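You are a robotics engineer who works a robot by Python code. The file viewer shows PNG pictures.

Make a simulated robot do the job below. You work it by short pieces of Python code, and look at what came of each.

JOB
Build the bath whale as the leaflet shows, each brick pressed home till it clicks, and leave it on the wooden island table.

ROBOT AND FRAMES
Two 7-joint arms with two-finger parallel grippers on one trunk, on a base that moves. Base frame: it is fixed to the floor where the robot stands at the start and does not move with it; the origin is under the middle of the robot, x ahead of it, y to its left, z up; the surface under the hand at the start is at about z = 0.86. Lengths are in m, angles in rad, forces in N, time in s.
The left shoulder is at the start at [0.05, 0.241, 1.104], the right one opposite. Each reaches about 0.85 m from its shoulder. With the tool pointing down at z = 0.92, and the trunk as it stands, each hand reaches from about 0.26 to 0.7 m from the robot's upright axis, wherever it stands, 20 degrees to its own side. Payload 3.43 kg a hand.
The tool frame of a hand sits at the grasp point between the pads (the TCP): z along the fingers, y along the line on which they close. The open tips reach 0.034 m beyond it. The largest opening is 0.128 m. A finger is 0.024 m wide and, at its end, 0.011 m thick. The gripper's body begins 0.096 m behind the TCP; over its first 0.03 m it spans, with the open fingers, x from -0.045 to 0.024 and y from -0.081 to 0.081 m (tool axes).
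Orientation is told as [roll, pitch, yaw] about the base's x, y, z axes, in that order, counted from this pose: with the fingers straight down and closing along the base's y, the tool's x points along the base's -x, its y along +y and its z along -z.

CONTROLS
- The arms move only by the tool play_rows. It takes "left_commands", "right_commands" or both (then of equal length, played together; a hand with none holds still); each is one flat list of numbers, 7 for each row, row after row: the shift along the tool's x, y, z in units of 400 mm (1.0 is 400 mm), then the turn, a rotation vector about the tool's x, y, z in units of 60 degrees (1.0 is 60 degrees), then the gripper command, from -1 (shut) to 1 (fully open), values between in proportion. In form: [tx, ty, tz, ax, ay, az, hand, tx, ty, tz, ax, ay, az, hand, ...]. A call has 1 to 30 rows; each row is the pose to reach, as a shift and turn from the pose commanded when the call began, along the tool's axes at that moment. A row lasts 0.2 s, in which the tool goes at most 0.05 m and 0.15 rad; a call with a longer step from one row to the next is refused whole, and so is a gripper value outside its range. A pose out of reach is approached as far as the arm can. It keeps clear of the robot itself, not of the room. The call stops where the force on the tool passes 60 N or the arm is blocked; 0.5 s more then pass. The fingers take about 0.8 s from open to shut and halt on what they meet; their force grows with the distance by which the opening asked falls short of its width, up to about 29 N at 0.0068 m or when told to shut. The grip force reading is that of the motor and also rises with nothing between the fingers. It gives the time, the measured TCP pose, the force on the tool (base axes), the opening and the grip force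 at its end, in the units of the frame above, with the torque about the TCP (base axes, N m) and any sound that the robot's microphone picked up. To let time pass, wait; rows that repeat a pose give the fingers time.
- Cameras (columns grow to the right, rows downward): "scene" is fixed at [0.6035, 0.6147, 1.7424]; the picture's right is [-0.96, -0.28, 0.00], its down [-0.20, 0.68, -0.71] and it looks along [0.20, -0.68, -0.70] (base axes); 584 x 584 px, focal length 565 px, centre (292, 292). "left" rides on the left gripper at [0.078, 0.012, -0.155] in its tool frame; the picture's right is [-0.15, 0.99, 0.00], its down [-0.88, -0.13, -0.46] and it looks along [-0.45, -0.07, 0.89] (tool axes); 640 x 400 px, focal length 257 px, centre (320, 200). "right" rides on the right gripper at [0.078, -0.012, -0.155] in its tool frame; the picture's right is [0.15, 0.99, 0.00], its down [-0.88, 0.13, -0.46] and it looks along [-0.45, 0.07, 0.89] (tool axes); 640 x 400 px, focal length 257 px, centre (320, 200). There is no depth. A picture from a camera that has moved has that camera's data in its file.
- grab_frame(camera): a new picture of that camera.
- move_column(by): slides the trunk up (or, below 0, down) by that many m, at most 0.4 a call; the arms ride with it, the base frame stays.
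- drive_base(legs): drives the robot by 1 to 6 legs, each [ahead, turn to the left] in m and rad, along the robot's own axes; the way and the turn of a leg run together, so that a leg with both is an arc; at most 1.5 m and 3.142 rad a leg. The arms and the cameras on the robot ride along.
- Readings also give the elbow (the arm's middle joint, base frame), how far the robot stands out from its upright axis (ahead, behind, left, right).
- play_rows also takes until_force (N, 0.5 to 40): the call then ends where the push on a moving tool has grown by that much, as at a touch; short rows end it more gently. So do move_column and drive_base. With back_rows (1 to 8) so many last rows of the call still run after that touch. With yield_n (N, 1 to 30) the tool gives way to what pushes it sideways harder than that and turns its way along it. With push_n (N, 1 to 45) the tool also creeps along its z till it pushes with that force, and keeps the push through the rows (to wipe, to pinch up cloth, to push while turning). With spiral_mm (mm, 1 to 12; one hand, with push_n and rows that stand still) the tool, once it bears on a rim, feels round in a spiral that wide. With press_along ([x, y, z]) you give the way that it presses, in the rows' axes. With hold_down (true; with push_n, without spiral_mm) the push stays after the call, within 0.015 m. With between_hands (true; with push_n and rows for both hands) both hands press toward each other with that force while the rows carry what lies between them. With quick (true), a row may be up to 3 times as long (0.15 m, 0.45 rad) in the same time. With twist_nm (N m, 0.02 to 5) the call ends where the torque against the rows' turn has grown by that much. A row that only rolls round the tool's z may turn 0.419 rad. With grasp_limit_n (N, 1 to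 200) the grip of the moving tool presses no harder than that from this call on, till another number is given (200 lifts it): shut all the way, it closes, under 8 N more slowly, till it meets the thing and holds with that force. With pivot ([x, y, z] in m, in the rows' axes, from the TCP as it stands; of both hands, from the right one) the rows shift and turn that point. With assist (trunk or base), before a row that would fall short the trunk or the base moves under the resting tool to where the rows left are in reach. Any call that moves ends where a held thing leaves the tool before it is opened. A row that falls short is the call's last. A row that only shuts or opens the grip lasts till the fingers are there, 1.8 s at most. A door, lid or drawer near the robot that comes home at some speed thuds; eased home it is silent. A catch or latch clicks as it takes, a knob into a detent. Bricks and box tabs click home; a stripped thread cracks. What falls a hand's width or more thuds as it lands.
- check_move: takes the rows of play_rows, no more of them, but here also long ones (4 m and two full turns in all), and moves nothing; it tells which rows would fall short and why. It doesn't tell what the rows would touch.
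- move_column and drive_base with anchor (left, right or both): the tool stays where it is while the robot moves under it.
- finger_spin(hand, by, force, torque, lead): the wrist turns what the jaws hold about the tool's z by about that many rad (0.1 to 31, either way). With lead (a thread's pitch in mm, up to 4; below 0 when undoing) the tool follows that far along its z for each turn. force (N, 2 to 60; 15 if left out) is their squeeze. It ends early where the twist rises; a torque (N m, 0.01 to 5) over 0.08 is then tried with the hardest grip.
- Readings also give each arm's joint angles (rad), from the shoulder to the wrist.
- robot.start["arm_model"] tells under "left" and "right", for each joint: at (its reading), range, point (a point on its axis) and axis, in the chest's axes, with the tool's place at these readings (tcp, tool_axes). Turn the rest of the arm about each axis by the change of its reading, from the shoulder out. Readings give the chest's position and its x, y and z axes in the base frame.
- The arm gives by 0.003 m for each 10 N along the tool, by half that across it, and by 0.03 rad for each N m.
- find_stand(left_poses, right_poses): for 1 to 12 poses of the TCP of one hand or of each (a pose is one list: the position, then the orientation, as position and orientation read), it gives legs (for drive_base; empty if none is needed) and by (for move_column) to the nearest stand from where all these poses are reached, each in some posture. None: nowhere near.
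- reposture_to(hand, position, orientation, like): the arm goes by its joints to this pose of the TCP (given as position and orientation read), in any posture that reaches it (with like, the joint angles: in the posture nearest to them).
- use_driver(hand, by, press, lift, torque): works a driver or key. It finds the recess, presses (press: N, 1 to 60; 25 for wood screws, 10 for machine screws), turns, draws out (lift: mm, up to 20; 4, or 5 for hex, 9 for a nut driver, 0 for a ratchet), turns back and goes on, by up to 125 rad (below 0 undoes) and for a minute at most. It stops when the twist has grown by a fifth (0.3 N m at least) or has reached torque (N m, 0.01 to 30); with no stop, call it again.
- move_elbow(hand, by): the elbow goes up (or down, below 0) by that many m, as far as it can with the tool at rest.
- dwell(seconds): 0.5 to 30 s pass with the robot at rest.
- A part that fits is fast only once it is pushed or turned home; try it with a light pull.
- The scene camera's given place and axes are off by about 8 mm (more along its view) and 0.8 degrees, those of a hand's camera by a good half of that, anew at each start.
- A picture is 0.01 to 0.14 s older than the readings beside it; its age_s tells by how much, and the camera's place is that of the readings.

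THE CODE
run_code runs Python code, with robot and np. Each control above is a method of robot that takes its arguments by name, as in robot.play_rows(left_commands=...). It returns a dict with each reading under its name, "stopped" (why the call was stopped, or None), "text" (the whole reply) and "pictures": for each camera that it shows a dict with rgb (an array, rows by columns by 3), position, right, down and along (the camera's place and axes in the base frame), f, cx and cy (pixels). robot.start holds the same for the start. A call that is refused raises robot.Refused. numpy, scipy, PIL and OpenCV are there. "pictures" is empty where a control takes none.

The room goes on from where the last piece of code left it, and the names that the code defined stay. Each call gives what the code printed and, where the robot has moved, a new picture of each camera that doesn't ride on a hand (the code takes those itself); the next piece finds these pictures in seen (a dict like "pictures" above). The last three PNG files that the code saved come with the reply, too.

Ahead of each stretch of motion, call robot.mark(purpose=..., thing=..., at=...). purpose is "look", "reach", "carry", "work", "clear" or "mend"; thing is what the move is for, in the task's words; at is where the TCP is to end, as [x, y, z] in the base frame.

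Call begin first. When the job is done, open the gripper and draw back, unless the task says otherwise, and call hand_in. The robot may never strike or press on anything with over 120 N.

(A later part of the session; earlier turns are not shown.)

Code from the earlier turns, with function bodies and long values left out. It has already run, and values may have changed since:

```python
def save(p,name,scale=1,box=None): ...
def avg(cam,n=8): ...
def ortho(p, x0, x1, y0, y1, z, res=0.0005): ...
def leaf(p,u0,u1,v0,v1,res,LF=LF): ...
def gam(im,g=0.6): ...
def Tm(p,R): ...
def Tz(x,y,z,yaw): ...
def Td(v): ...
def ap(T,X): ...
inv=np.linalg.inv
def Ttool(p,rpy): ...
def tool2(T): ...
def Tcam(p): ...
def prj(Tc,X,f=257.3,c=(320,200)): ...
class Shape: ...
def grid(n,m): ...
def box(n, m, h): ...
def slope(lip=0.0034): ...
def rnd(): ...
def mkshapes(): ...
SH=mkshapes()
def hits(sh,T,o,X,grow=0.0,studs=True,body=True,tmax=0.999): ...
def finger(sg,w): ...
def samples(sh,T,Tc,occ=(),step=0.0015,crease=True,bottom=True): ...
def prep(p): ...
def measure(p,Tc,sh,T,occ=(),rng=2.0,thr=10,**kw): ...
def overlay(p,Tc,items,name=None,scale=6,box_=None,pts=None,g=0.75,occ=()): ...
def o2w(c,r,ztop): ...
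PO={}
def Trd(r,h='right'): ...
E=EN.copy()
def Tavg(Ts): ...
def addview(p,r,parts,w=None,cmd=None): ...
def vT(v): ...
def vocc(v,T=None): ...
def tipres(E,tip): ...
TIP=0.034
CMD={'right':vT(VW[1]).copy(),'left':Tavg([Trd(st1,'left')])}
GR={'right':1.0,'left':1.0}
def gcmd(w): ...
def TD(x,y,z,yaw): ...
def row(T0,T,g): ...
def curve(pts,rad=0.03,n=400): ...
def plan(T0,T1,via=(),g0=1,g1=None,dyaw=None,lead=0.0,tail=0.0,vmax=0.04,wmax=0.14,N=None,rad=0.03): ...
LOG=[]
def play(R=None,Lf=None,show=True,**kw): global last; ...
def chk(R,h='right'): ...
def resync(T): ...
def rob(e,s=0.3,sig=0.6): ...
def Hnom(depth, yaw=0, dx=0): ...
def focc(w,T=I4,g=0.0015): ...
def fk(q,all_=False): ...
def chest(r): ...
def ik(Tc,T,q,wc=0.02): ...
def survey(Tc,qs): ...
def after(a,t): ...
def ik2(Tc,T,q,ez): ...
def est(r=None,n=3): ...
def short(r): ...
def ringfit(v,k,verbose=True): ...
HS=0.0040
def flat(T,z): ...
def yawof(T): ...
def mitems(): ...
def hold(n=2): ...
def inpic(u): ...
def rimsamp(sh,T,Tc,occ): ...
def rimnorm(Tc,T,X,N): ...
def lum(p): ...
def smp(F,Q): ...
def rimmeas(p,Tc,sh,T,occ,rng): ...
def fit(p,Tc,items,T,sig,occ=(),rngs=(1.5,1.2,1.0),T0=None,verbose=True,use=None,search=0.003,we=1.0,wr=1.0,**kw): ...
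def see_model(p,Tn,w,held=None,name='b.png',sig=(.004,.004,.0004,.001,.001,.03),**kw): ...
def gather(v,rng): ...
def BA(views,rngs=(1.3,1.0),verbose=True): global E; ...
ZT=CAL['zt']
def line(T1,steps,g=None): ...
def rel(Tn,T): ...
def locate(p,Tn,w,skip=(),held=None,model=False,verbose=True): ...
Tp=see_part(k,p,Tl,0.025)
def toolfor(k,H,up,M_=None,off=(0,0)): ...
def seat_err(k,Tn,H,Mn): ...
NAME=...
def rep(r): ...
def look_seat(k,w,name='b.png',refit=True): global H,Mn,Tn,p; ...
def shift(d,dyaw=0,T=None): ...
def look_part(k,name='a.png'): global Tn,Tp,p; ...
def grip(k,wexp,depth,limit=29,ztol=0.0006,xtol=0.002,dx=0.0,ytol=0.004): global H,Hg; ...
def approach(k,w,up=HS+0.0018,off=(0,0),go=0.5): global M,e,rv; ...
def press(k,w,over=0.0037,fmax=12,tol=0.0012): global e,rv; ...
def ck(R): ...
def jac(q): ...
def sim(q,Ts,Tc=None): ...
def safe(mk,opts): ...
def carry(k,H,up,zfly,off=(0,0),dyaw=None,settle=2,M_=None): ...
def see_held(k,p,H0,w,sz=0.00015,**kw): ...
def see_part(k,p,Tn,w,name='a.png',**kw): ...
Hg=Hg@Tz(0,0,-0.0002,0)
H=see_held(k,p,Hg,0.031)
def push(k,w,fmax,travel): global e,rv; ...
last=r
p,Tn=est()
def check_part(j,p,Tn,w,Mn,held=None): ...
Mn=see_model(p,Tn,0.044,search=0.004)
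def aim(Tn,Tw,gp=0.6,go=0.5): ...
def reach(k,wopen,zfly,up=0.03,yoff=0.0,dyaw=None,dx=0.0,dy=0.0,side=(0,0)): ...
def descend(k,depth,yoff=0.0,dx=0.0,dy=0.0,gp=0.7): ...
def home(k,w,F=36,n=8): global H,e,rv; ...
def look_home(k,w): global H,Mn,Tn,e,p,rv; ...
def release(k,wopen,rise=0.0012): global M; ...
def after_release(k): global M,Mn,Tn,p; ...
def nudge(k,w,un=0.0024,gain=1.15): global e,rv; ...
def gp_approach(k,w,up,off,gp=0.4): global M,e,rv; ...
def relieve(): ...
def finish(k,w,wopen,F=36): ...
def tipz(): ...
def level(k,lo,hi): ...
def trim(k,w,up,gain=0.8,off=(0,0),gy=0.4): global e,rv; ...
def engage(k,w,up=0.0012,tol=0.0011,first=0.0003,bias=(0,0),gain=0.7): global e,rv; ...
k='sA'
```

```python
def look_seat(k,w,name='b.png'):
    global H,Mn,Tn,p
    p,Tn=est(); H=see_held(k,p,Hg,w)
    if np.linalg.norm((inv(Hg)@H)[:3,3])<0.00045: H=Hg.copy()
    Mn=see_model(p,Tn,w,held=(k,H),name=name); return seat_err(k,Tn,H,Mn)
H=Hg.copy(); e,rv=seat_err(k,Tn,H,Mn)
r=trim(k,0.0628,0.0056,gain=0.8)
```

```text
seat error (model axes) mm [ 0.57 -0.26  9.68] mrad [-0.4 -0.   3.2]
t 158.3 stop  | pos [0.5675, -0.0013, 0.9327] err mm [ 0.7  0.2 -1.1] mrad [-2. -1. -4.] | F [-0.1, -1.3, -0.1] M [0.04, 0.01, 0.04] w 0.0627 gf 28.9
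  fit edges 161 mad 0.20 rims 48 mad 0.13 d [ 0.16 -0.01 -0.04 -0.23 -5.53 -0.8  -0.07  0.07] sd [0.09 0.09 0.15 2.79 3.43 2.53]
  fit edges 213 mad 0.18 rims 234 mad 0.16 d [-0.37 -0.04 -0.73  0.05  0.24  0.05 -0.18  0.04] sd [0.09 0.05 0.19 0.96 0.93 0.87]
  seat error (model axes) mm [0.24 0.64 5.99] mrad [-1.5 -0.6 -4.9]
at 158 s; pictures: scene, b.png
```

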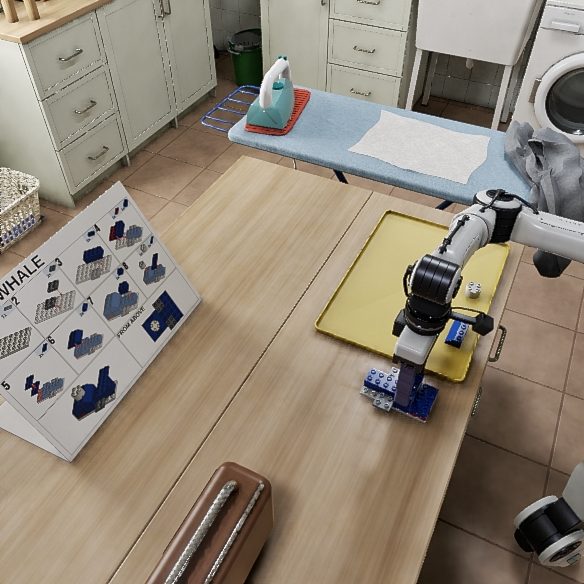

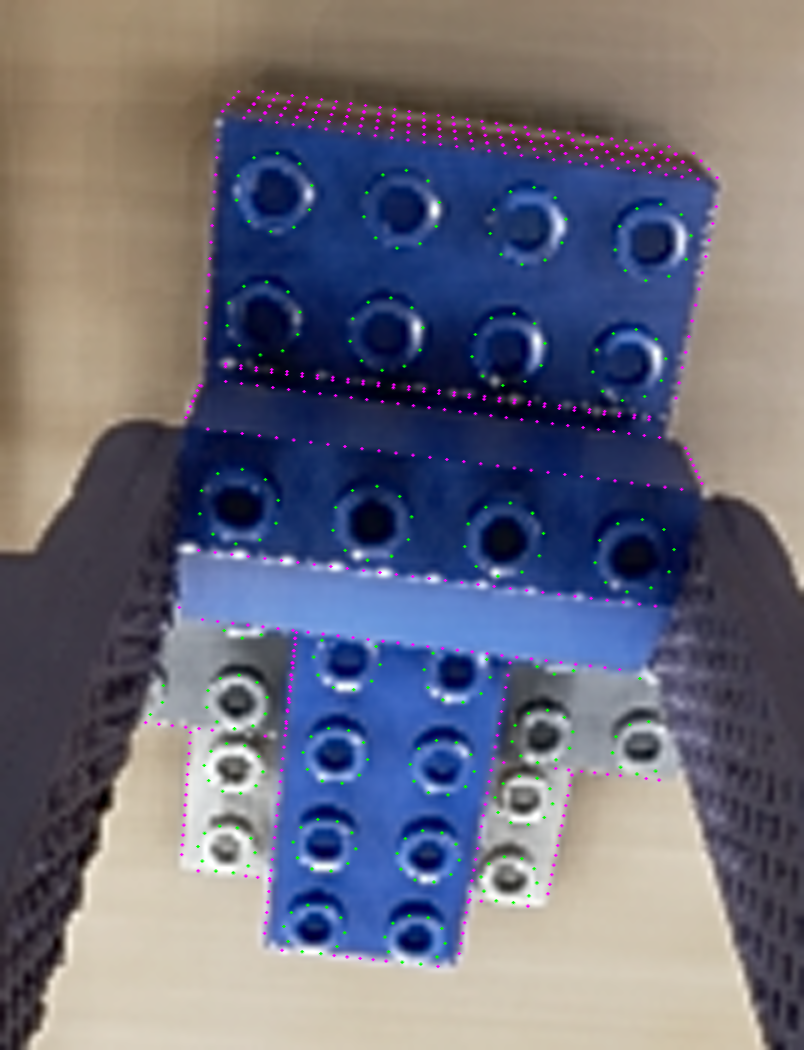

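```python
r=engage(k,0.0628,up=0.0012,gain=0.65)
```

```text
t 159.9 stop  | pos [0.5687, -0.0017, 0.9314] err mm [2.1 0.1 2.4] mrad [ 1.  2. -7.] | F [-0.3, -1.4, 3.9] M [0.03, 0.03, -0.02] w 0.0627 gf 28.9
  fit edges 159 mad 0.19 rims 48 mad 0.13 d [ 0.12 -0.01 -0.04 -0.16 -4.21 -1.07 -0.14  0.07] sd [0.09 0.09 0.15 2.79 3.43 2.51]
  fit edges 221 mad 0.18 rims 236 mad 0.17 d [ 0.26  0.52  0.17  0.1  -0.21 -0.21 -0.13  0.07] sd [0.09 0.05 0.18 0.96 0.93 0.84]
  seat error (model axes) mm [ 0.61 -0.18  4.31] mrad [ 1.7  1.4 -4.9]
at 160 s; pictures: scene, b.png
```

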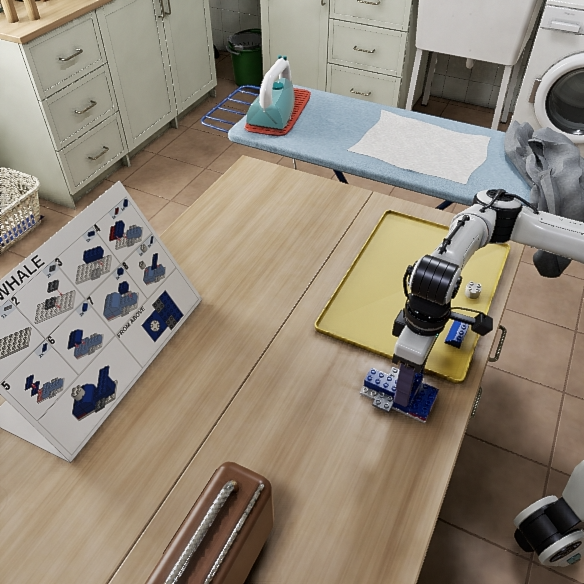

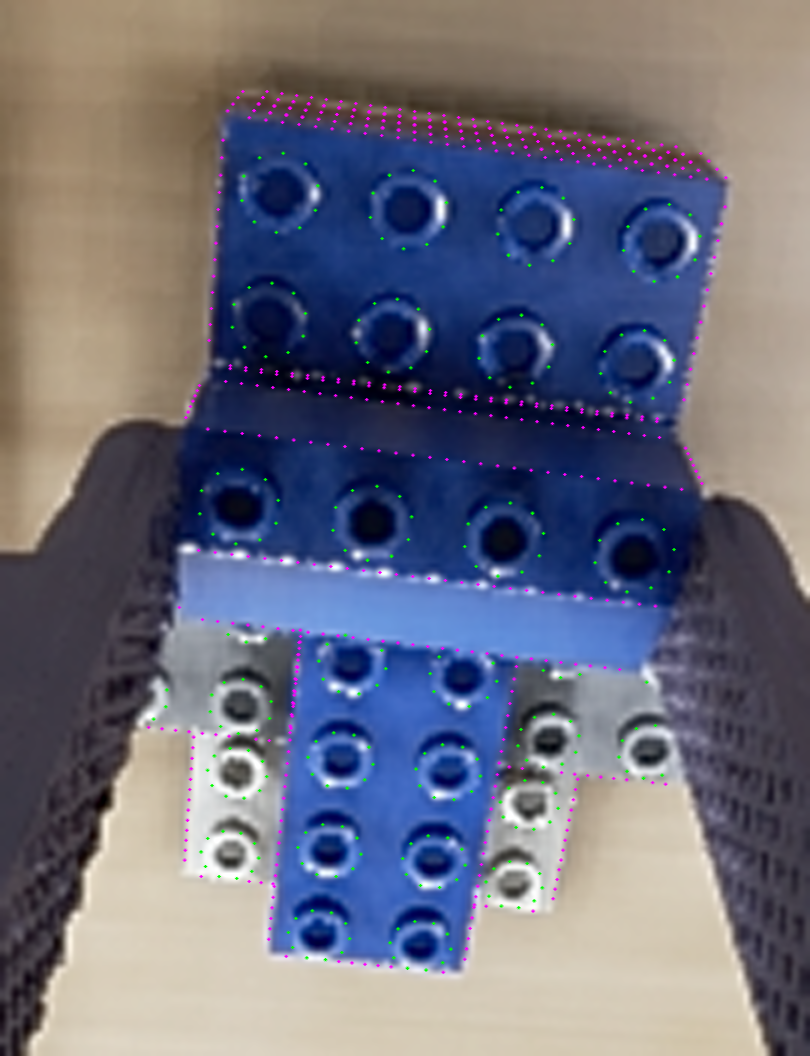

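```python
rv[2]*=0.5
r=nudge(k,0.0628,un=0.0022,gain=1.0)
```

```text
t 161.2 stop  | pos [0.5684, -0.0015, 0.9311] err mm [2.4 0.  2.1] mrad [-1.  0.  0.] | F [0.8, -1.0, 3.1] M [-0.01, 0.0, 0.02] w 0.0627 gf 29.1
  fit edges 156 mad 0.20 rims 48 mad 0.11 d [ 0.19 -0.   -0.03 -0.07 -6.5  -1.46 -0.1   0.08] sd [0.09 0.09 0.15 2.78 3.37 2.52]
  fit edges 221 mad 0.22 rims 260 mad 0.17 d [ 0.42  0.97  0.   -0.1  -0.03  0.85 -0.16  0.07] sd [0.09 0.05 0.18 0.96 0.93 0.84]
  seat error (model axes) mm [-0.03  0.04  3.33] mrad [ 0.5 -0.5  2.8]
at 161 s; pictures: scene, b.png
```

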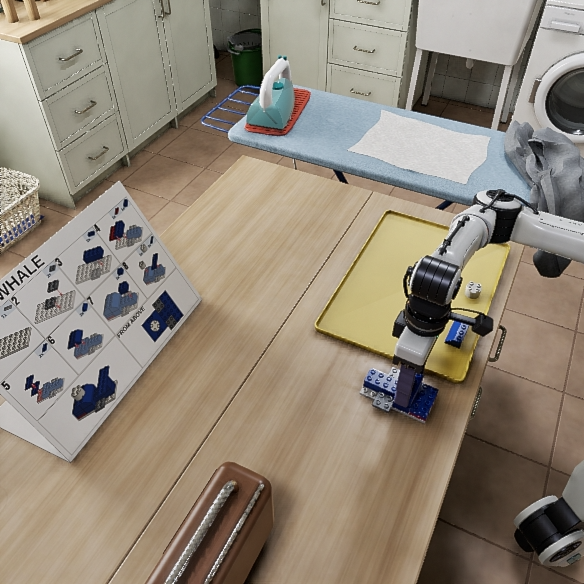

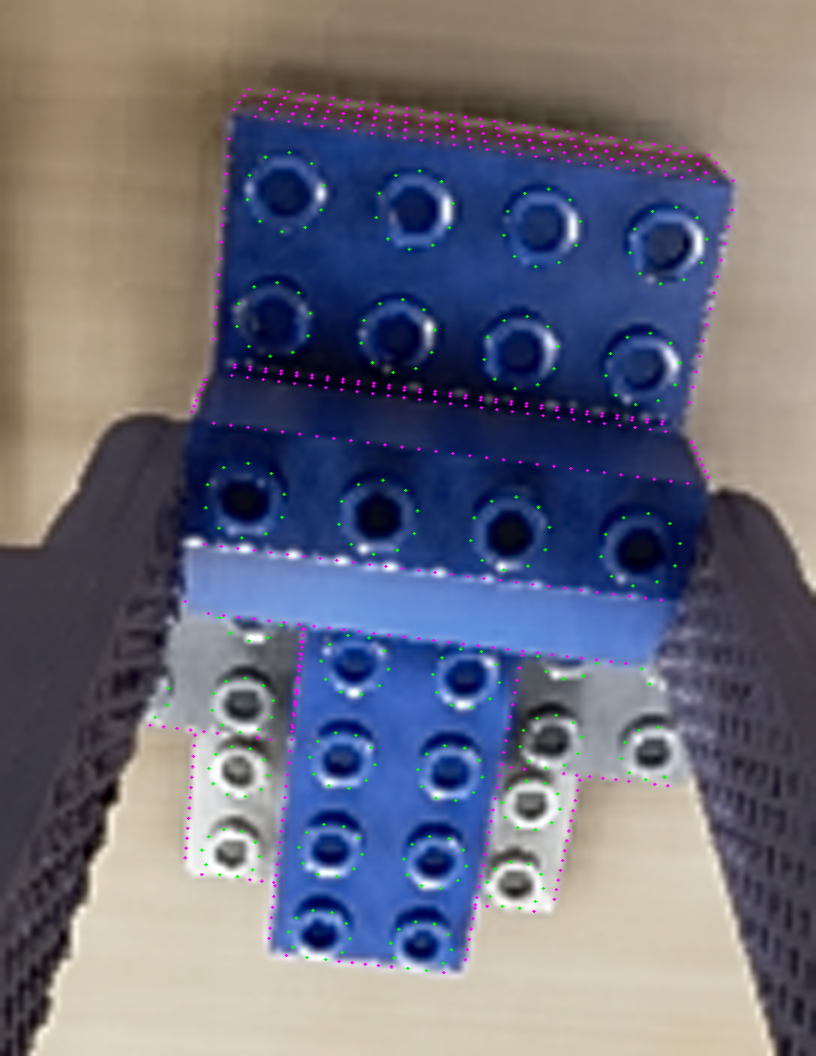

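```python
def stroke(L=0.018):
    assert np.hypot(e[0],e[1])<0.0007 and e[2]<0.0037,'not engaged'
    r=play([(shift([0,0,-L*f]),-1) for f in (0.22,0.45,0.63,0.77,0.88,0.96,1,1)],until_force=38)
    return 'click' in str(r.get('heard','')),r
click,r=stroke(); print('CLICK',click)
```

```text
t 163.0 stop  | pos [0.5668, -0.0014, 0.9268] err mm [ 0.8  0.1 15.8] mrad [ 6. -6. -2.] | F [2.3, -3.0, 29.7] M [-0.25, 0.1, 0.04] w 0.0627 gf 29.3
    {'heard': 'click'}
CLICK True
at 163 s; pictures: scene
```

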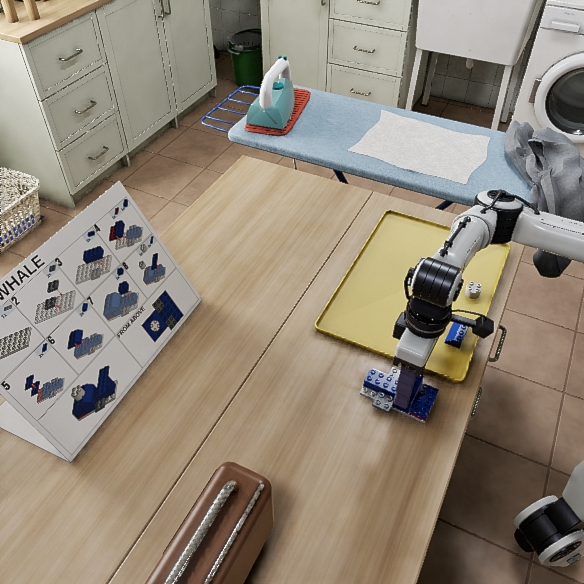

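```python
rise=relieve(); look_home(k,0.0628)
assert abs(e[2])<0.0013
release(k,0.074,rise=rise-0.0005); after_release(k)
k='sB'; reach(k,0.074,0.975,up=0.036,yoff=np.pi,dyaw=np.pi); save(p,'r.png',2)
```

```text
t 163.9 stop  | pos [0.5667, -0.0012, 0.9269] err mm [0.7 0.3 1.4] mrad [ 3. -3. -1.] | F [-0.5, -0.3, 1.7] M [0.06, -0.16, -0.03] w 0.0627 gf 29.0
  fit edges 151 mad 0.21 rims 47 mad 0.20 d [ 0.42  0.03 -0.44 -0.3  -3.52  0.86  0.01  0.1 ] sd [0.24 0.1  0.58 2.79 3.64 2.62]
  fit edges 221 mad 0.15 rims 262 mad 0.18 d [ 0.28  1.18 -0.03 -0.08  0.16  1.52 -0.15  0.03] sd [0.09 0.05 0.18 0.96 0.93 0.84]
  seat error (model axes) mm [ 0.37  0.14 -0.58] mrad [ 3.4 -7.4  2.2]
t 164.7 stop  | pos [0.5671, -0.0012, 0.9271] err mm [1.1 0.3 0.2] mrad [-2.  3.  0.] | F [0.2, -0.2, -0.1] M [0.0, -0.03, 0.0] w 0.0731 gf 0.1
  fit edges 389 mad 0.20 rims 316 mad 0.17 d [-0.54 -0.88 -0.06  0.15 -0.09 -0.36 -0.1   0.03] sd [0.08 0.04 0.17 0.92 0.84 0.76]
sA  fit edges 158 mad 0.19 rims 47 mad 0.12 d [ 0.22 -0.02 -0.29  0.11 -1.71  0.61 -0.07  0.11] sd [0.21 0.07 0.53 1.92 1.88 3.07]
  skip {'zf': 0.975, 'rad': 0.025} right hand would fall short: row 26, 27, 28 (row 26: joint 2, 7 at its end (1 is at the shoulder); short by 0.
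  skip {'zf': 0.975, 'rad': 0.035} right hand would fall short: row 26, 27, 28 (row 26: joint 2, 7 at its end (1 is at the shoulder); short by 0.
  skip {'zf': 0.985, 'rad': 0.025} right hand would fall short: row 26, 27, 28 (row 26: joint 2, 7 at its end (1 is at the shoulder); short by 0.
  skip {'zf': 0.985, 'rad': 0.035} right hand would fall short: row 26, 27, 28 (row 26: joint 2, 7 at its end (1 is at the shoulder); short by 0.
  skip {'zf': 0.995, 'rad': 0.025} right hand would fall short: row 26, 27, 28 (row 26: joint 2, 7 at its end (1 is at the shoulder); short by 0.
  skip {'zf': 0.995, 'rad': 0.035} right hand would fall short: row 26, 27, 28 (row 26: joint 2, 7 at its end (1 is at the shoulder); short by 0.
  skip {'zf': 1.015, 'rad': 0.025} right hand would fall short: row 26, 27, 28 (row 26: joint 7 at its end (1 is at the shoulder); short by 0.004
  skip {'zf': 1.015, 'rad': 0.035} right hand would fall short: row 26, 27, 28 (row 26: joint 2, 7 at its end (1 is at the shoulder); short by 0.
Traceback (most recent call last):
  File "code84", line 5, in <module>
    k='sB'; reach(k,0.074,0.975,up=0.036,yoff=np.pi,dyaw=np.pi); save(p,'r.png',2)
            ~~~~~^^^^^^^^^^^^^^^^^^^^^^^^^^^^^^^^^^^^^^^^^^^^^^
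  File "code53", line 10, in reach
    R=safe(mk,[dict(zf=zfly+dz,rad=rad) for dz in (0,0.01,0.02,0.04) for rad in ((0.025,0.035) if zfly-c[2]<0.07 else (0.04,0.03))])
  File "code43", line 9, in safe
    raise AssertionError('no path')
AssertionError: no path
at 165 s; pictures: scene, b.png
```

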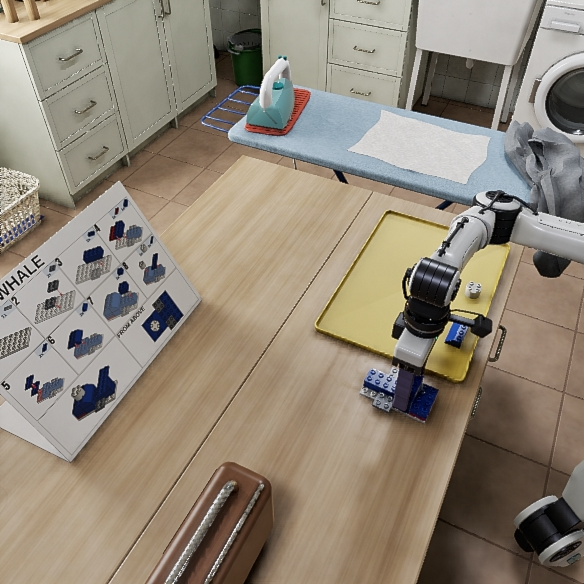

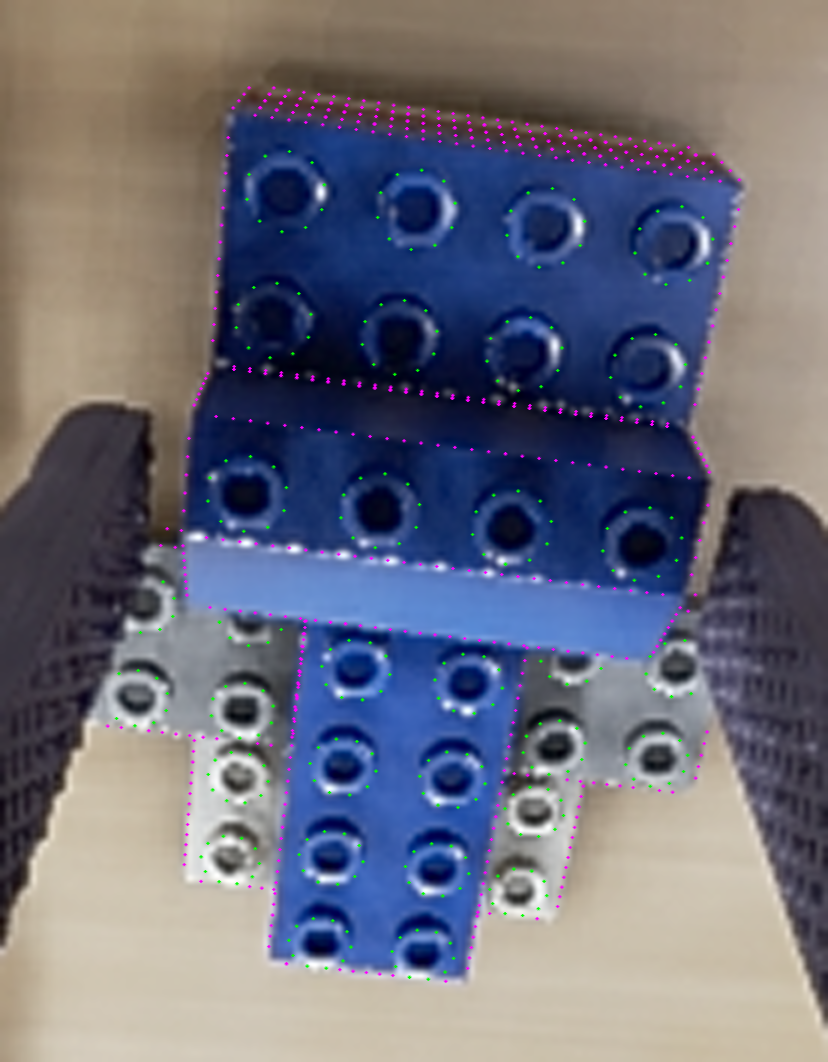

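```python
def rows(T0,R):
    out=[]; prev=np.zeros(3)
    for T,g in R:
        x=row(T0,T,g); rv_=np.array(x[3:6])*np.pi/3; a=np.linalg.norm(rv_)
        if a>2:
            alt=rv_*(1-2*np.pi/a)
            if np.linalg.norm(alt-prev)<np.linalg.norm(rv_-prev): rv_=alt
        prev=rv_; out+=[float(t) for t in x[:3]]+[float(t) for t in rv_/(np.pi/3)]+[float(g)]
    return out
def ck(R): return robot.check_move(right_commands=rows(CMD['right'],R))['text']
def play(R,show=True,**kw):
    global last
    r=robot.play_rows(right_commands=rows(CMD['right'],R),**kw); last=r
    CMD['right']=R[-1][0].copy(); GR['right']=R[-1][1]; LOG.append((CMD['right'].copy(),r,kw))
    if show: rep(r)
    return r
b=PO['sB']; c=CMD['right'][:3,3]
R=plan(CMD['right'],TD(b[0],b[1],ZT+TIP+0.036,b[3]+np.pi),via=[[c[0],c[1],0.975],[b[0],b[1],0.975]],g0=GR['right'],lead=0.04,tail=0.025,vmax=0.035,rad=0.025,dyaw=np.pi)
print(np.array(rows(CMD['right'],R)).reshape(-1,7)[-5:]); print(ck(R))
```

```text
[[ 0.0776 -0.4531 -0.1133 -0.     -0.     -2.7534  0.1562]
 [ 0.0804 -0.4694 -0.0997 -0.     -0.     -2.8843  0.1562]
 [ 0.0816 -0.4765 -0.0826 -0.     -0.     -2.9964  0.1562]
 [ 0.0818 -0.4779 -0.0417 -0.     -0.     -3.0147  0.1562]
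 [ 0.0818 -0.4779 -0.0172 -0.     -0.     -3.0147  0.1562]]
every row is in reach
at 165 s; pictures: scene
```

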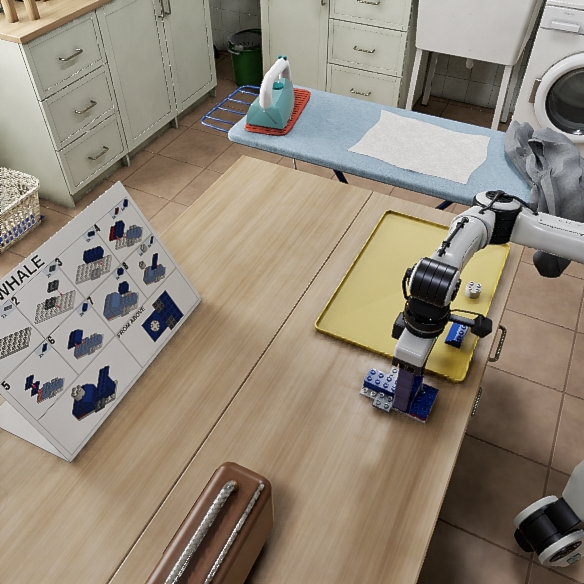

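```python
k='sB'; reach(k,0.074,0.975,up=0.036,yoff=np.pi,dyaw=np.pi); save(p,'r.png',2)
descend(k,0.0075,yoff=np.pi,gp=0.5)
```

```text
t 170.5 stop  | pos [0.4914, -0.1789, 0.934] err mm [0.5 1.4 0.2] mrad [ 2. -1.  0.] | F [0.6, -0.2, 0.1] M [-0.01, 0.01, 0.0] w 0.0731 gf 0.1
  q [ 1.43  1.67 -1.19  2.17  1.72 -1.76 -1.73] [0.3687, -0.4457, 1.1122]
  fit edges 192 mad 0.13 rims 47 mad 0.12 d [-0.03 -0.1  -0.04 -0.01  0.14 -1.06 -0.26  0.01] sd [0.07 0.08 0.15 1.   0.99 2.59]
part in hand axes: dx 0.51 dy 1.55 tips above its bottom 36.06 dyaw -1.1 mrad; tool tilt [1.5 1.4]
t 172.3 stop  | pos [0.4902, -0.1798, 0.906] err mm [-0.6  0.6  0.7] mrad [3. 3. 1.] | F [0.4, 0.5, 0.1] M [0.0, 0.0, 0.0] w 0.0731 gf 0.2
  fit edges 192 mad 0.12 rims 43 mad 0.16 d [-0.01 -0.05 -0.06  0.02  0.16 -1.38 -0.32  0.03] sd [0.07 0.07 0.14 1.   0.99 2.37]
part in hand axes: dx 0.05 dy 0.39 tips above its bottom 8.16 dyaw -0.5 mrad; tool tilt [1.8 2.5]
at 172 s; pictures: scene, r.png, a.png
```

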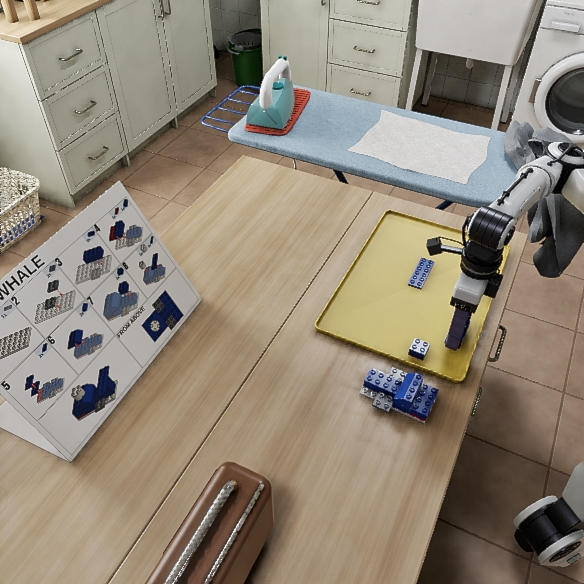

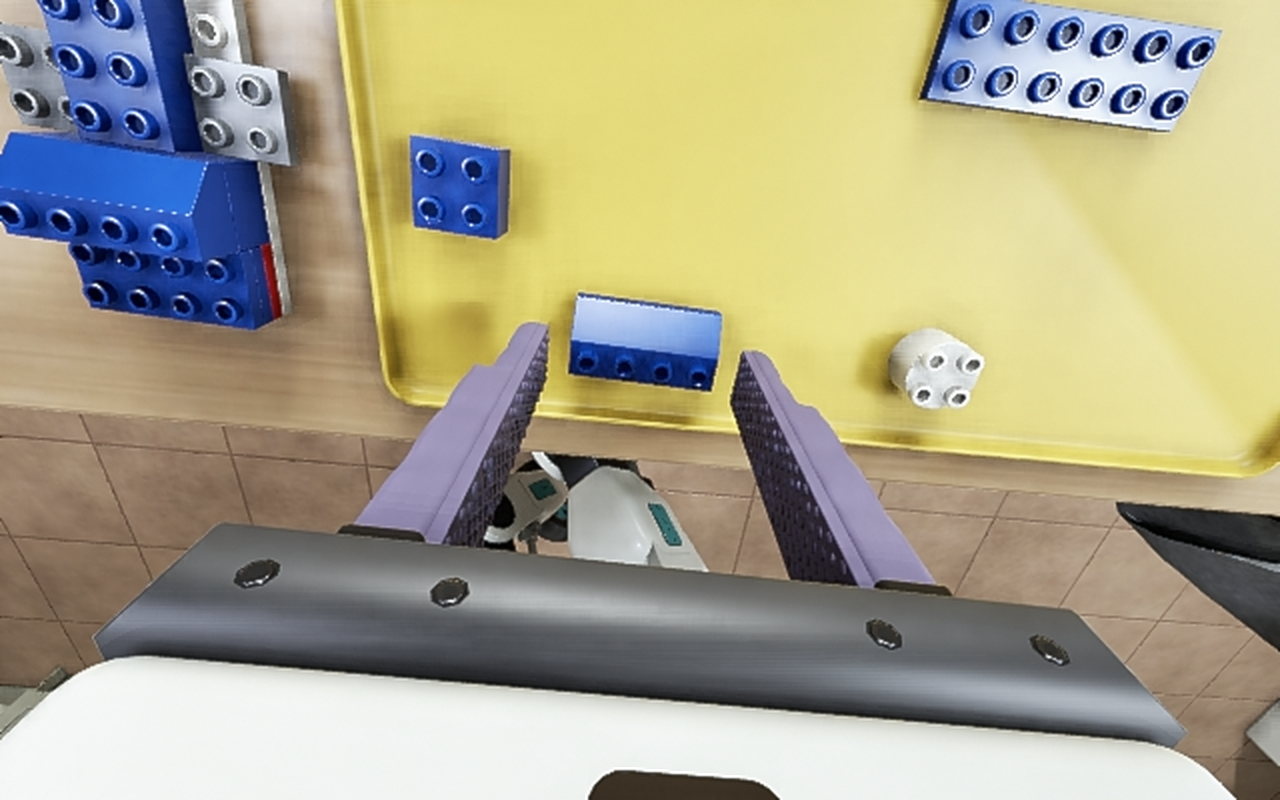

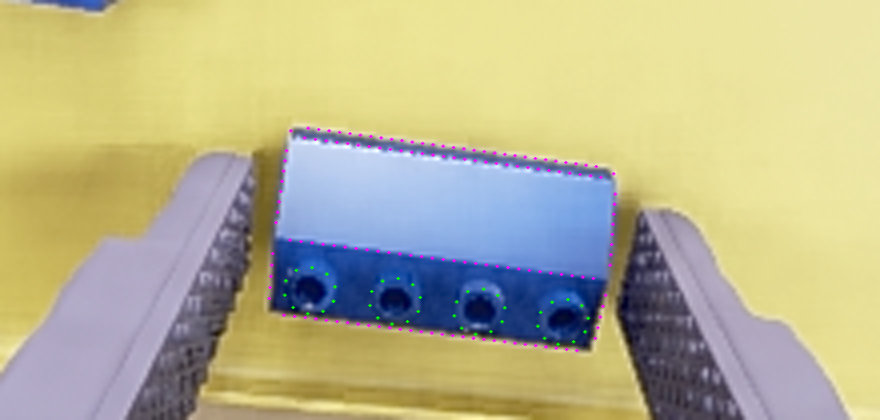

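```python
grip(k,0.0628,0.0078,limit=200,ztol=0.0015)
r=carry(k,H,0.027,0.985,off=(-0.0025,0),dyaw=-np.pi,settle=1)
e,rv=look_seat(k,0.0628)
```

```text
t 173.8 stop  | pos [0.4901, -0.18, 0.9057] err mm [-0.7  0.4  0.4] mrad [3. 3. 1.] | F [-0.5, -0.2, 0.8] M [-0.01, 0.0, 0.0] w 0.0626 gf 28.8
  fit edges 160 mad 0.12 rims 45 mad 0.16 d [-0.03 -0.06 -0.08 -0.01  0.17 -1.96 -0.32 -0.03] sd [0.07 0.11 0.15 1.   0.99 2.39]
part in hand axes: dx 0.11 dy 0.15 tips above its bottom 7.88 dyaw -1.4 mrad; tool tilt [1.6 2.5]
t 179.6 stop  | pos [0.5337, 0.0072, 0.9539] err mm [ 0.2  0.9 -0.5] mrad [-1. -1. -1.] | F [0.2, -0.4, -1.0] M [0.04, 0.02, 0.02] w 0.0626 gf 28.9
  q [ 1.6   1.01 -1.33  1.77  1.64 -1.83  1.68] [0.4814, -0.2794, 1.1125]
  fit edges 131 mad 0.19 rims 46 mad 0.17 d [-0.13  0.04 -0.02  0.2  -0.75  0.02 -0.13  0.08] sd [0.1  0.11 0.15 2.88 5.18 2.69]
  fit edges 325 mad 0.18 rims 192 mad 0.11 d [-0.55  0.78 -0.56  0.21 -0.01  0.22 -0.08 -0.11] sd [0.12 0.07 0.22 0.95 0.91 1.5 ]
  seat error (model axes) mm [-1.75 -0.23 26.5 ] mrad [-3.  -2.6 -1.1]
at 180 s; pictures: scene, a.png, b.png
```

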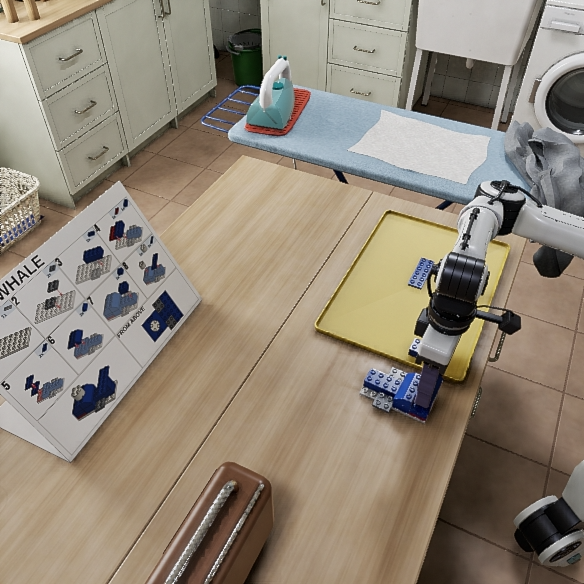

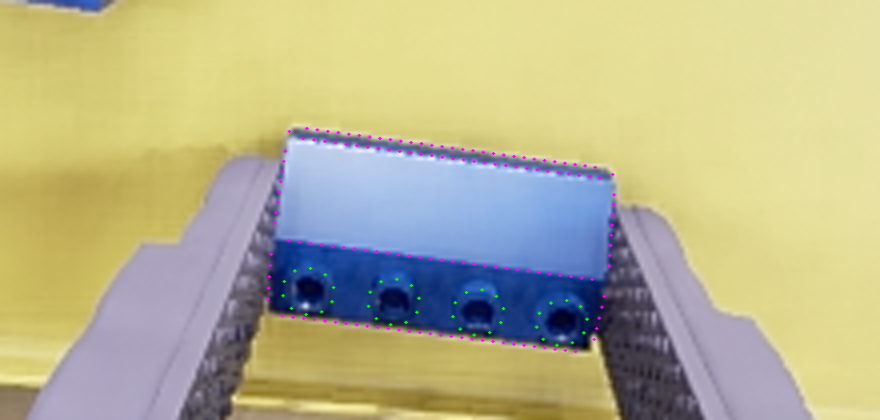

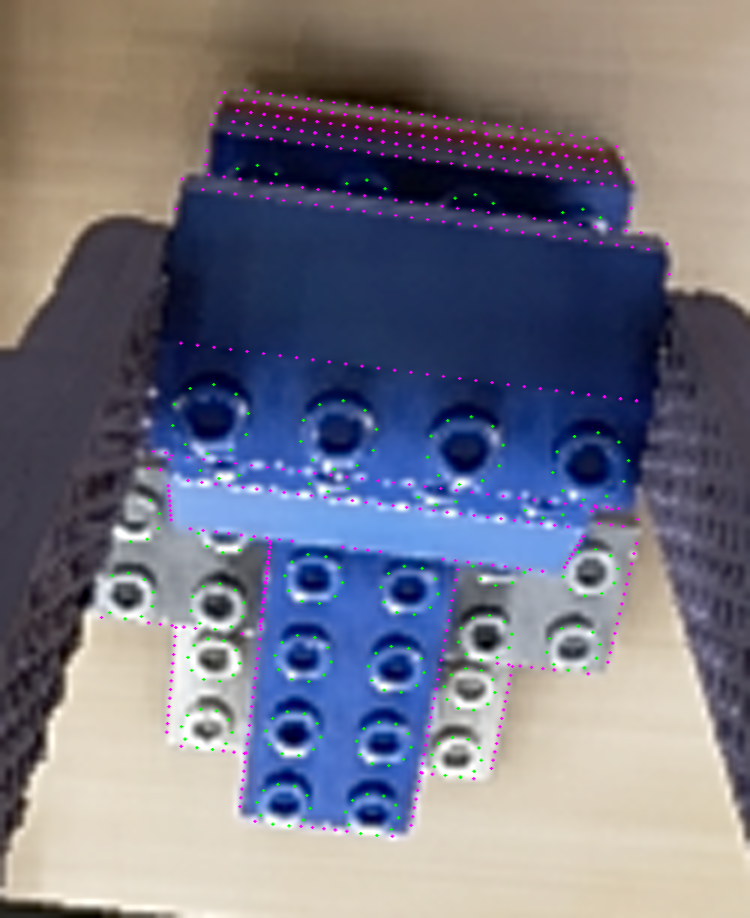

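```python
gp_approach(k,0.0628,0.0085,(-0.0016,0),gp=0.4)
r=trim(k,0.0628,0.0056,gain=0.9)
```

```text
t 181.3 stop  | pos [0.5351, 0.0071, 0.9353] err mm [ 1.1  0.1 -0. ] mrad [-1. -1.  1.] | F [-0.3, -0.4, -0.1] M [-0.02, 0.01, -0.02] w 0.0626 gf 29.0
  fit edges 129 mad 0.20 rims 46 mad 0.15 d [-0.18  0.07  0.01  0.25  0.37  1.66 -0.03  0.07] sd [0.09 0.11 0.15 2.88 5.15 2.62]
  fit edges 291 mad 0.18 rims 227 mad 0.18 d [ 0.73  0.5  -0.08  0.    0.09  0.19 -0.11 -0.09] sd [0.15 0.06 0.23 0.93 0.88 1.28]
  seat error (model axes) mm [-1.13 -0.48  8.26] mrad [-3.4 -2.7  0.6]
t 182.3 stop  | pos [0.5354, 0.0068, 0.934] err mm [ 0.3 -0.4  1.4] mrad [-1. -1.  1.] | F [-0.9, 0.9, -0.4] M [0.02, -0.02, 0.0] w 0.0626 gf 28.6
  fit edges 125 mad 0.16 rims 46 mad 0.15 d [-0.21  0.06  0.    0.25  1.54  1.48 -0.06  0.07] sd [0.09 0.11 0.15 2.88 5.15 2.64]
  fit edges 284 mad 0.21 rims 227 mad 0.11 d [ 0.97 -0.38 -0.06 -0.27 -0.24  1.62 -0.04 -0.11] sd [0.15 0.06 0.23 0.93 0.88 1.33]
  seat error (model axes) mm [-0.98  0.83  5.91] mrad [-2.9 -3.1 -0.3]
at 182 s; pictures: scene, b.png
```

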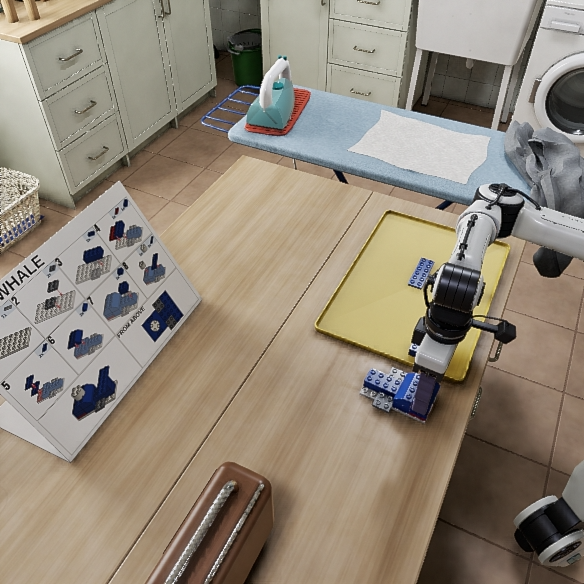

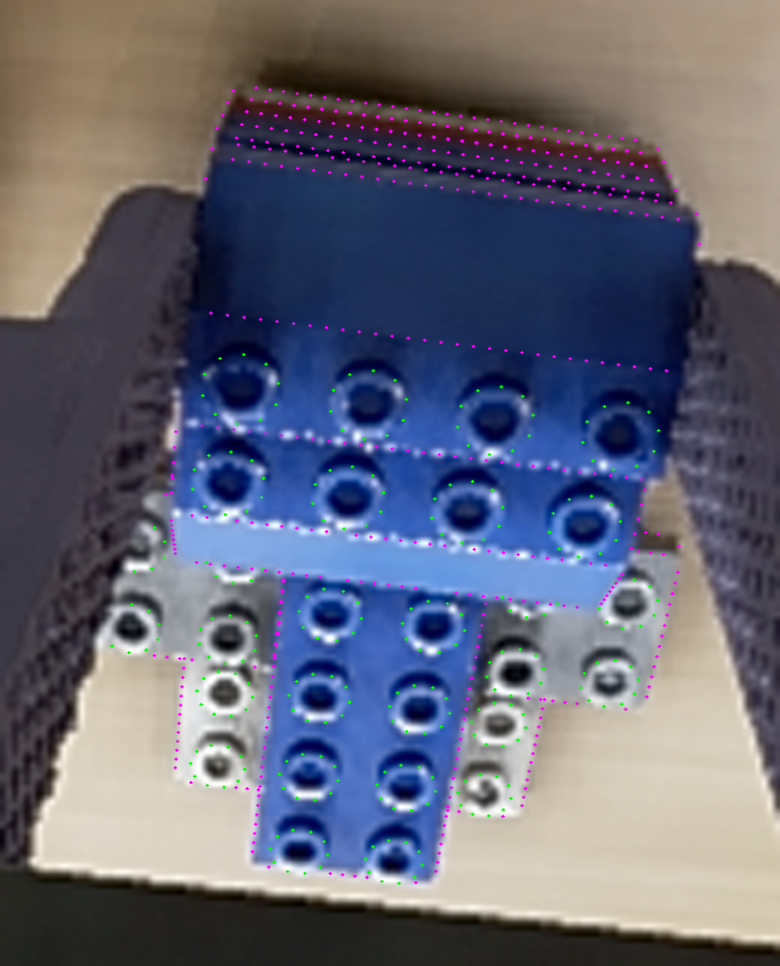

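```python
e[1]*=0.7
r=trim(k,0.0628,0.0049,gain=0.95)
```

```text
t 183.3 stop  | pos [0.5363, 0.0083, 0.9331] err mm [0.4 1.9 1.5] mrad [-1. -1.  1.] | F [-0.1, 0.2, 0.3] M [-0.02, 0.01, 0.01] w 0.0626 gf 29.0
  fit edges 128 mad 0.15 rims 46 mad 0.15 d [-0.19  0.06  0.    0.39  1.05  1.65 -0.05  0.06] sd [0.09 0.11 0.15 2.87 5.14 2.62]
  fit edges 285 mad 0.17 rims 228 mad 0.13 d [ 0.59  0.18 -0.04 -0.08 -0.23  1.67 -0.04 -0.12] sd [0.15 0.06 0.22 0.92 0.88 1.29]
  seat error (model axes) mm [-0.5   1.05  4.97] mrad [-2.  -3.2 -0.5]
at 183 s; pictures: scene, b.png
```

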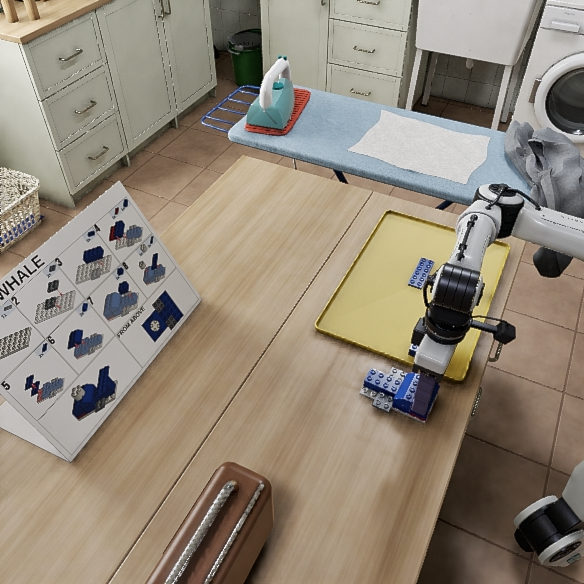

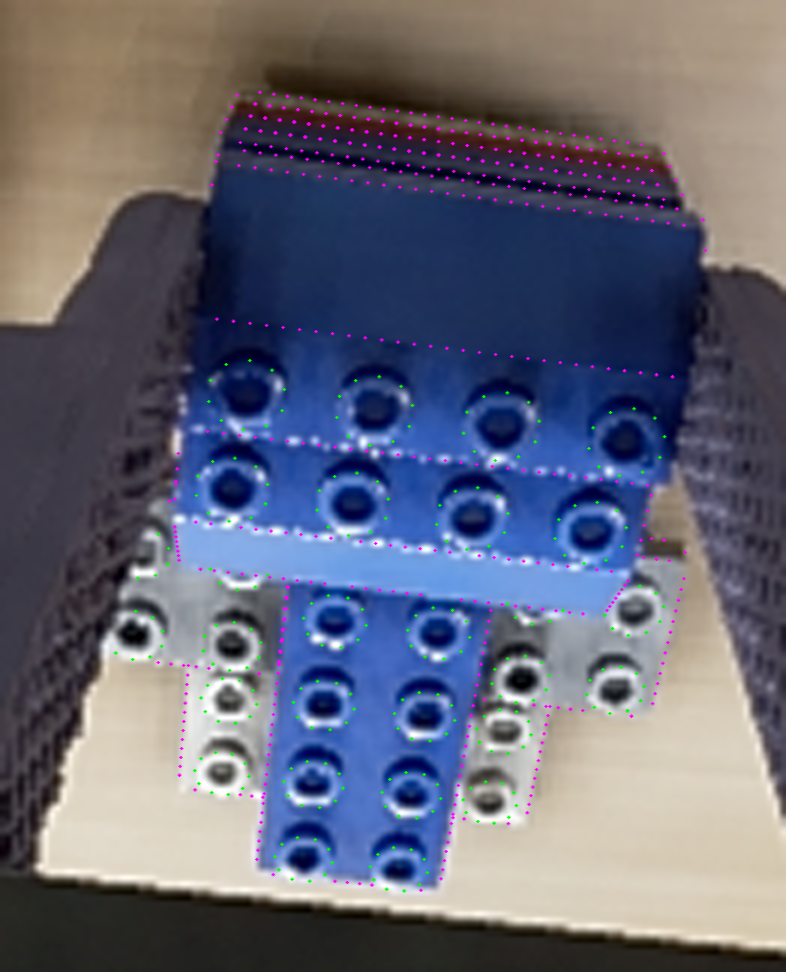

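```python
def slide_in(k,w,gain=(1.1,1.0),light=0.0028,end=0.0010):
    global e,rv
    robot.mark(purpose='work',thing=NAME[k],at=[float(x) for x in toolfor(k,H,0)[:3,3]])
    d=np.array([-gain[0]*e[0],-gain[1]*e[1]]); z1=-(e[2]-light); z2=-(e[2]-end); y=-0.4*rv[2]
    pts=[(0.2,z1*0.5),(0.4,z1),(0.7,z1),(1,z1),(1,z1),(1,(z1+z2)/2),(1,z2),(1,z2)]
    r=play([(shift([d[0]*f,d[1]*f,z],y*f),-1) for f,z in pts],until_force=9)
    if short(r): resync(Trd(r))
    e,rv=look_seat(k,w); return r
r=slide_in(k,0.0628,gain=(1.2,0.8))
```

```text
t 185.1 stop  | pos [0.5365, 0.006, 0.93] err mm [0.2 0.5 2.3] mrad [ 1. -1.  1.] | F [0.0, 0.3, 6.4] M [0.03, -0.01, -0.01] w 0.0626 gf 29.2
  fit edges 129 mad 0.16 rims 46 mad 0.13 d [-0.19  0.05  0.    0.28  0.97  1.86 -0.06  0.08] sd [0.09 0.11 0.15 2.87 5.12 2.6 ]
  fit edges 281 mad 0.17 rims 202 mad 0.19 d [ 0.84 -0.87 -0.62  0.15  0.1   2.42 -0.13 -0.11] sd [0.15 0.06 0.24 0.93 0.89 1.33]
  seat error (model axes) mm [0.11 0.13 3.08] mrad [-1.4 -3.5 -1.6]
at 185 s; pictures: scene, b.png
```

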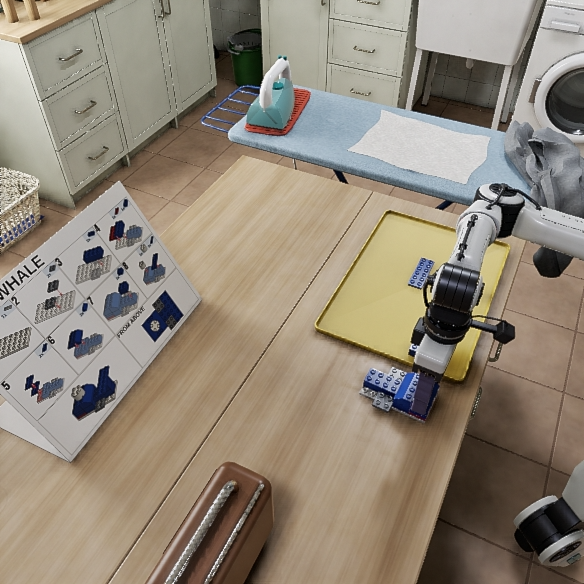

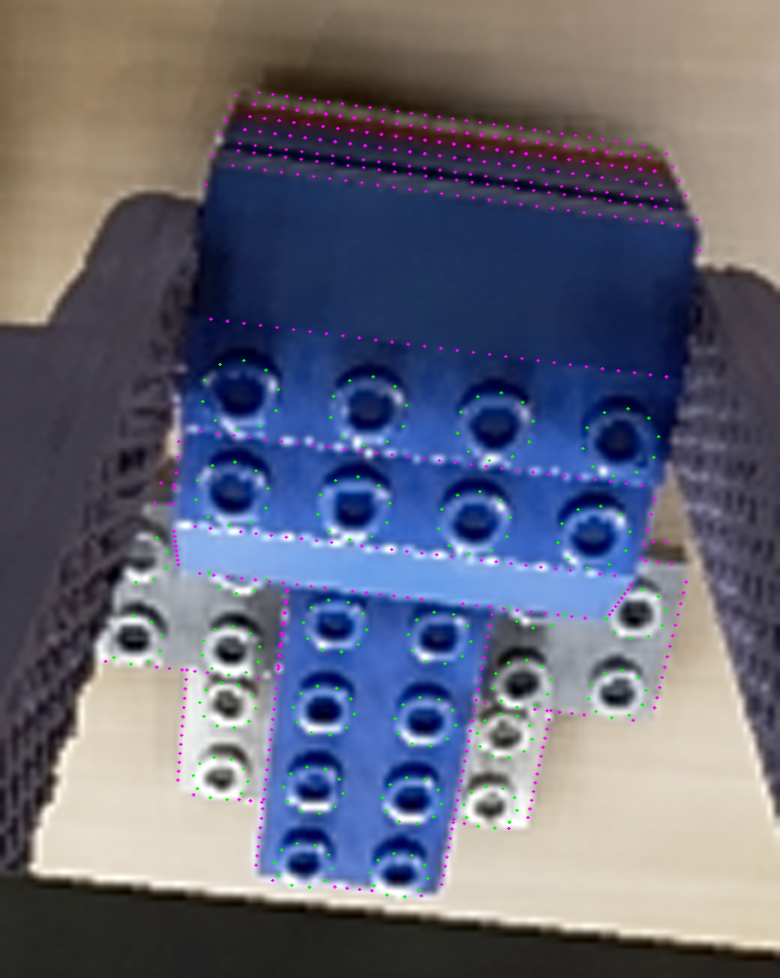

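```python
click,r=stroke(0.017); print('CLICK',click)
assert click
rise=relieve(); look_home(k,0.0628)
assert abs(e[2])<0.0013
release(k,0.074,rise=rise-0.0005); after_release(k)
```

```text
t 186.9 stop  | pos [0.5376, 0.0065, 0.9261] err mm [ 1.3  1.  15.4] mrad [  6. -11.   1.] | F [-1.7, -1.5, 30.7] M [-0.17, 0.03, 0.01] w 0.0626 gf 29.1
    {'heard': 'click'}
CLICK True
t 187.8 stop  | pos [0.537, 0.005, 0.927] err mm [ 0.7 -0.5  1.4] mrad [ 3. -7.  2.] | F [0.8, 1.8, 1.4] M [0.08, -0.14, 0.09] w 0.0626 gf 28.6
  fit edges 94 mad 0.20 rims 47 mad 0.15 d [-0.24  0.03  0.25  0.4   0.19  3.08 -0.32  0.06] sd [0.26 0.12 0.61 2.88 5.34 3.02]
  fit edges 274 mad 0.21 rims 203 mad 0.11 d [ 2.16 -1.42 -0.04 -0.34  0.1   4.25  0.01 -0.09] sd [0.15 0.06 0.23 0.93 0.88 1.39]
  seat error (model axes) mm [0.15 0.1  0.16] mrad [ 1.1 -8.6  1.4]
t 188.6 stop  | pos [0.537, 0.0047, 0.9274] err mm [ 0.7 -0.8  0.4] mrad [-4.  3.  2.] | F [-0.3, 0.8, 0.4] M [0.0, 0.03, 0.0] w 0.0747 gf 0.1
  fit edges 372 mad 0.15 rims 276 mad 0.15 d [-0.91  0.09 -0.81 -0.15  0.82  0.2  -0.05 -0.05] sd [0.12 0.04 0.19 0.89 0.82 0.86]
sB  fit edges 64 mad 0.14 rims 48 mad 0.11 d [-0.06 -0.02  0.11  0.1   0.04  1.02 -0.26  0.09] sd [0.24 0.08 0.53 1.98 1.99 4.16]
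at 189 s; pictures: scene, b.png
```

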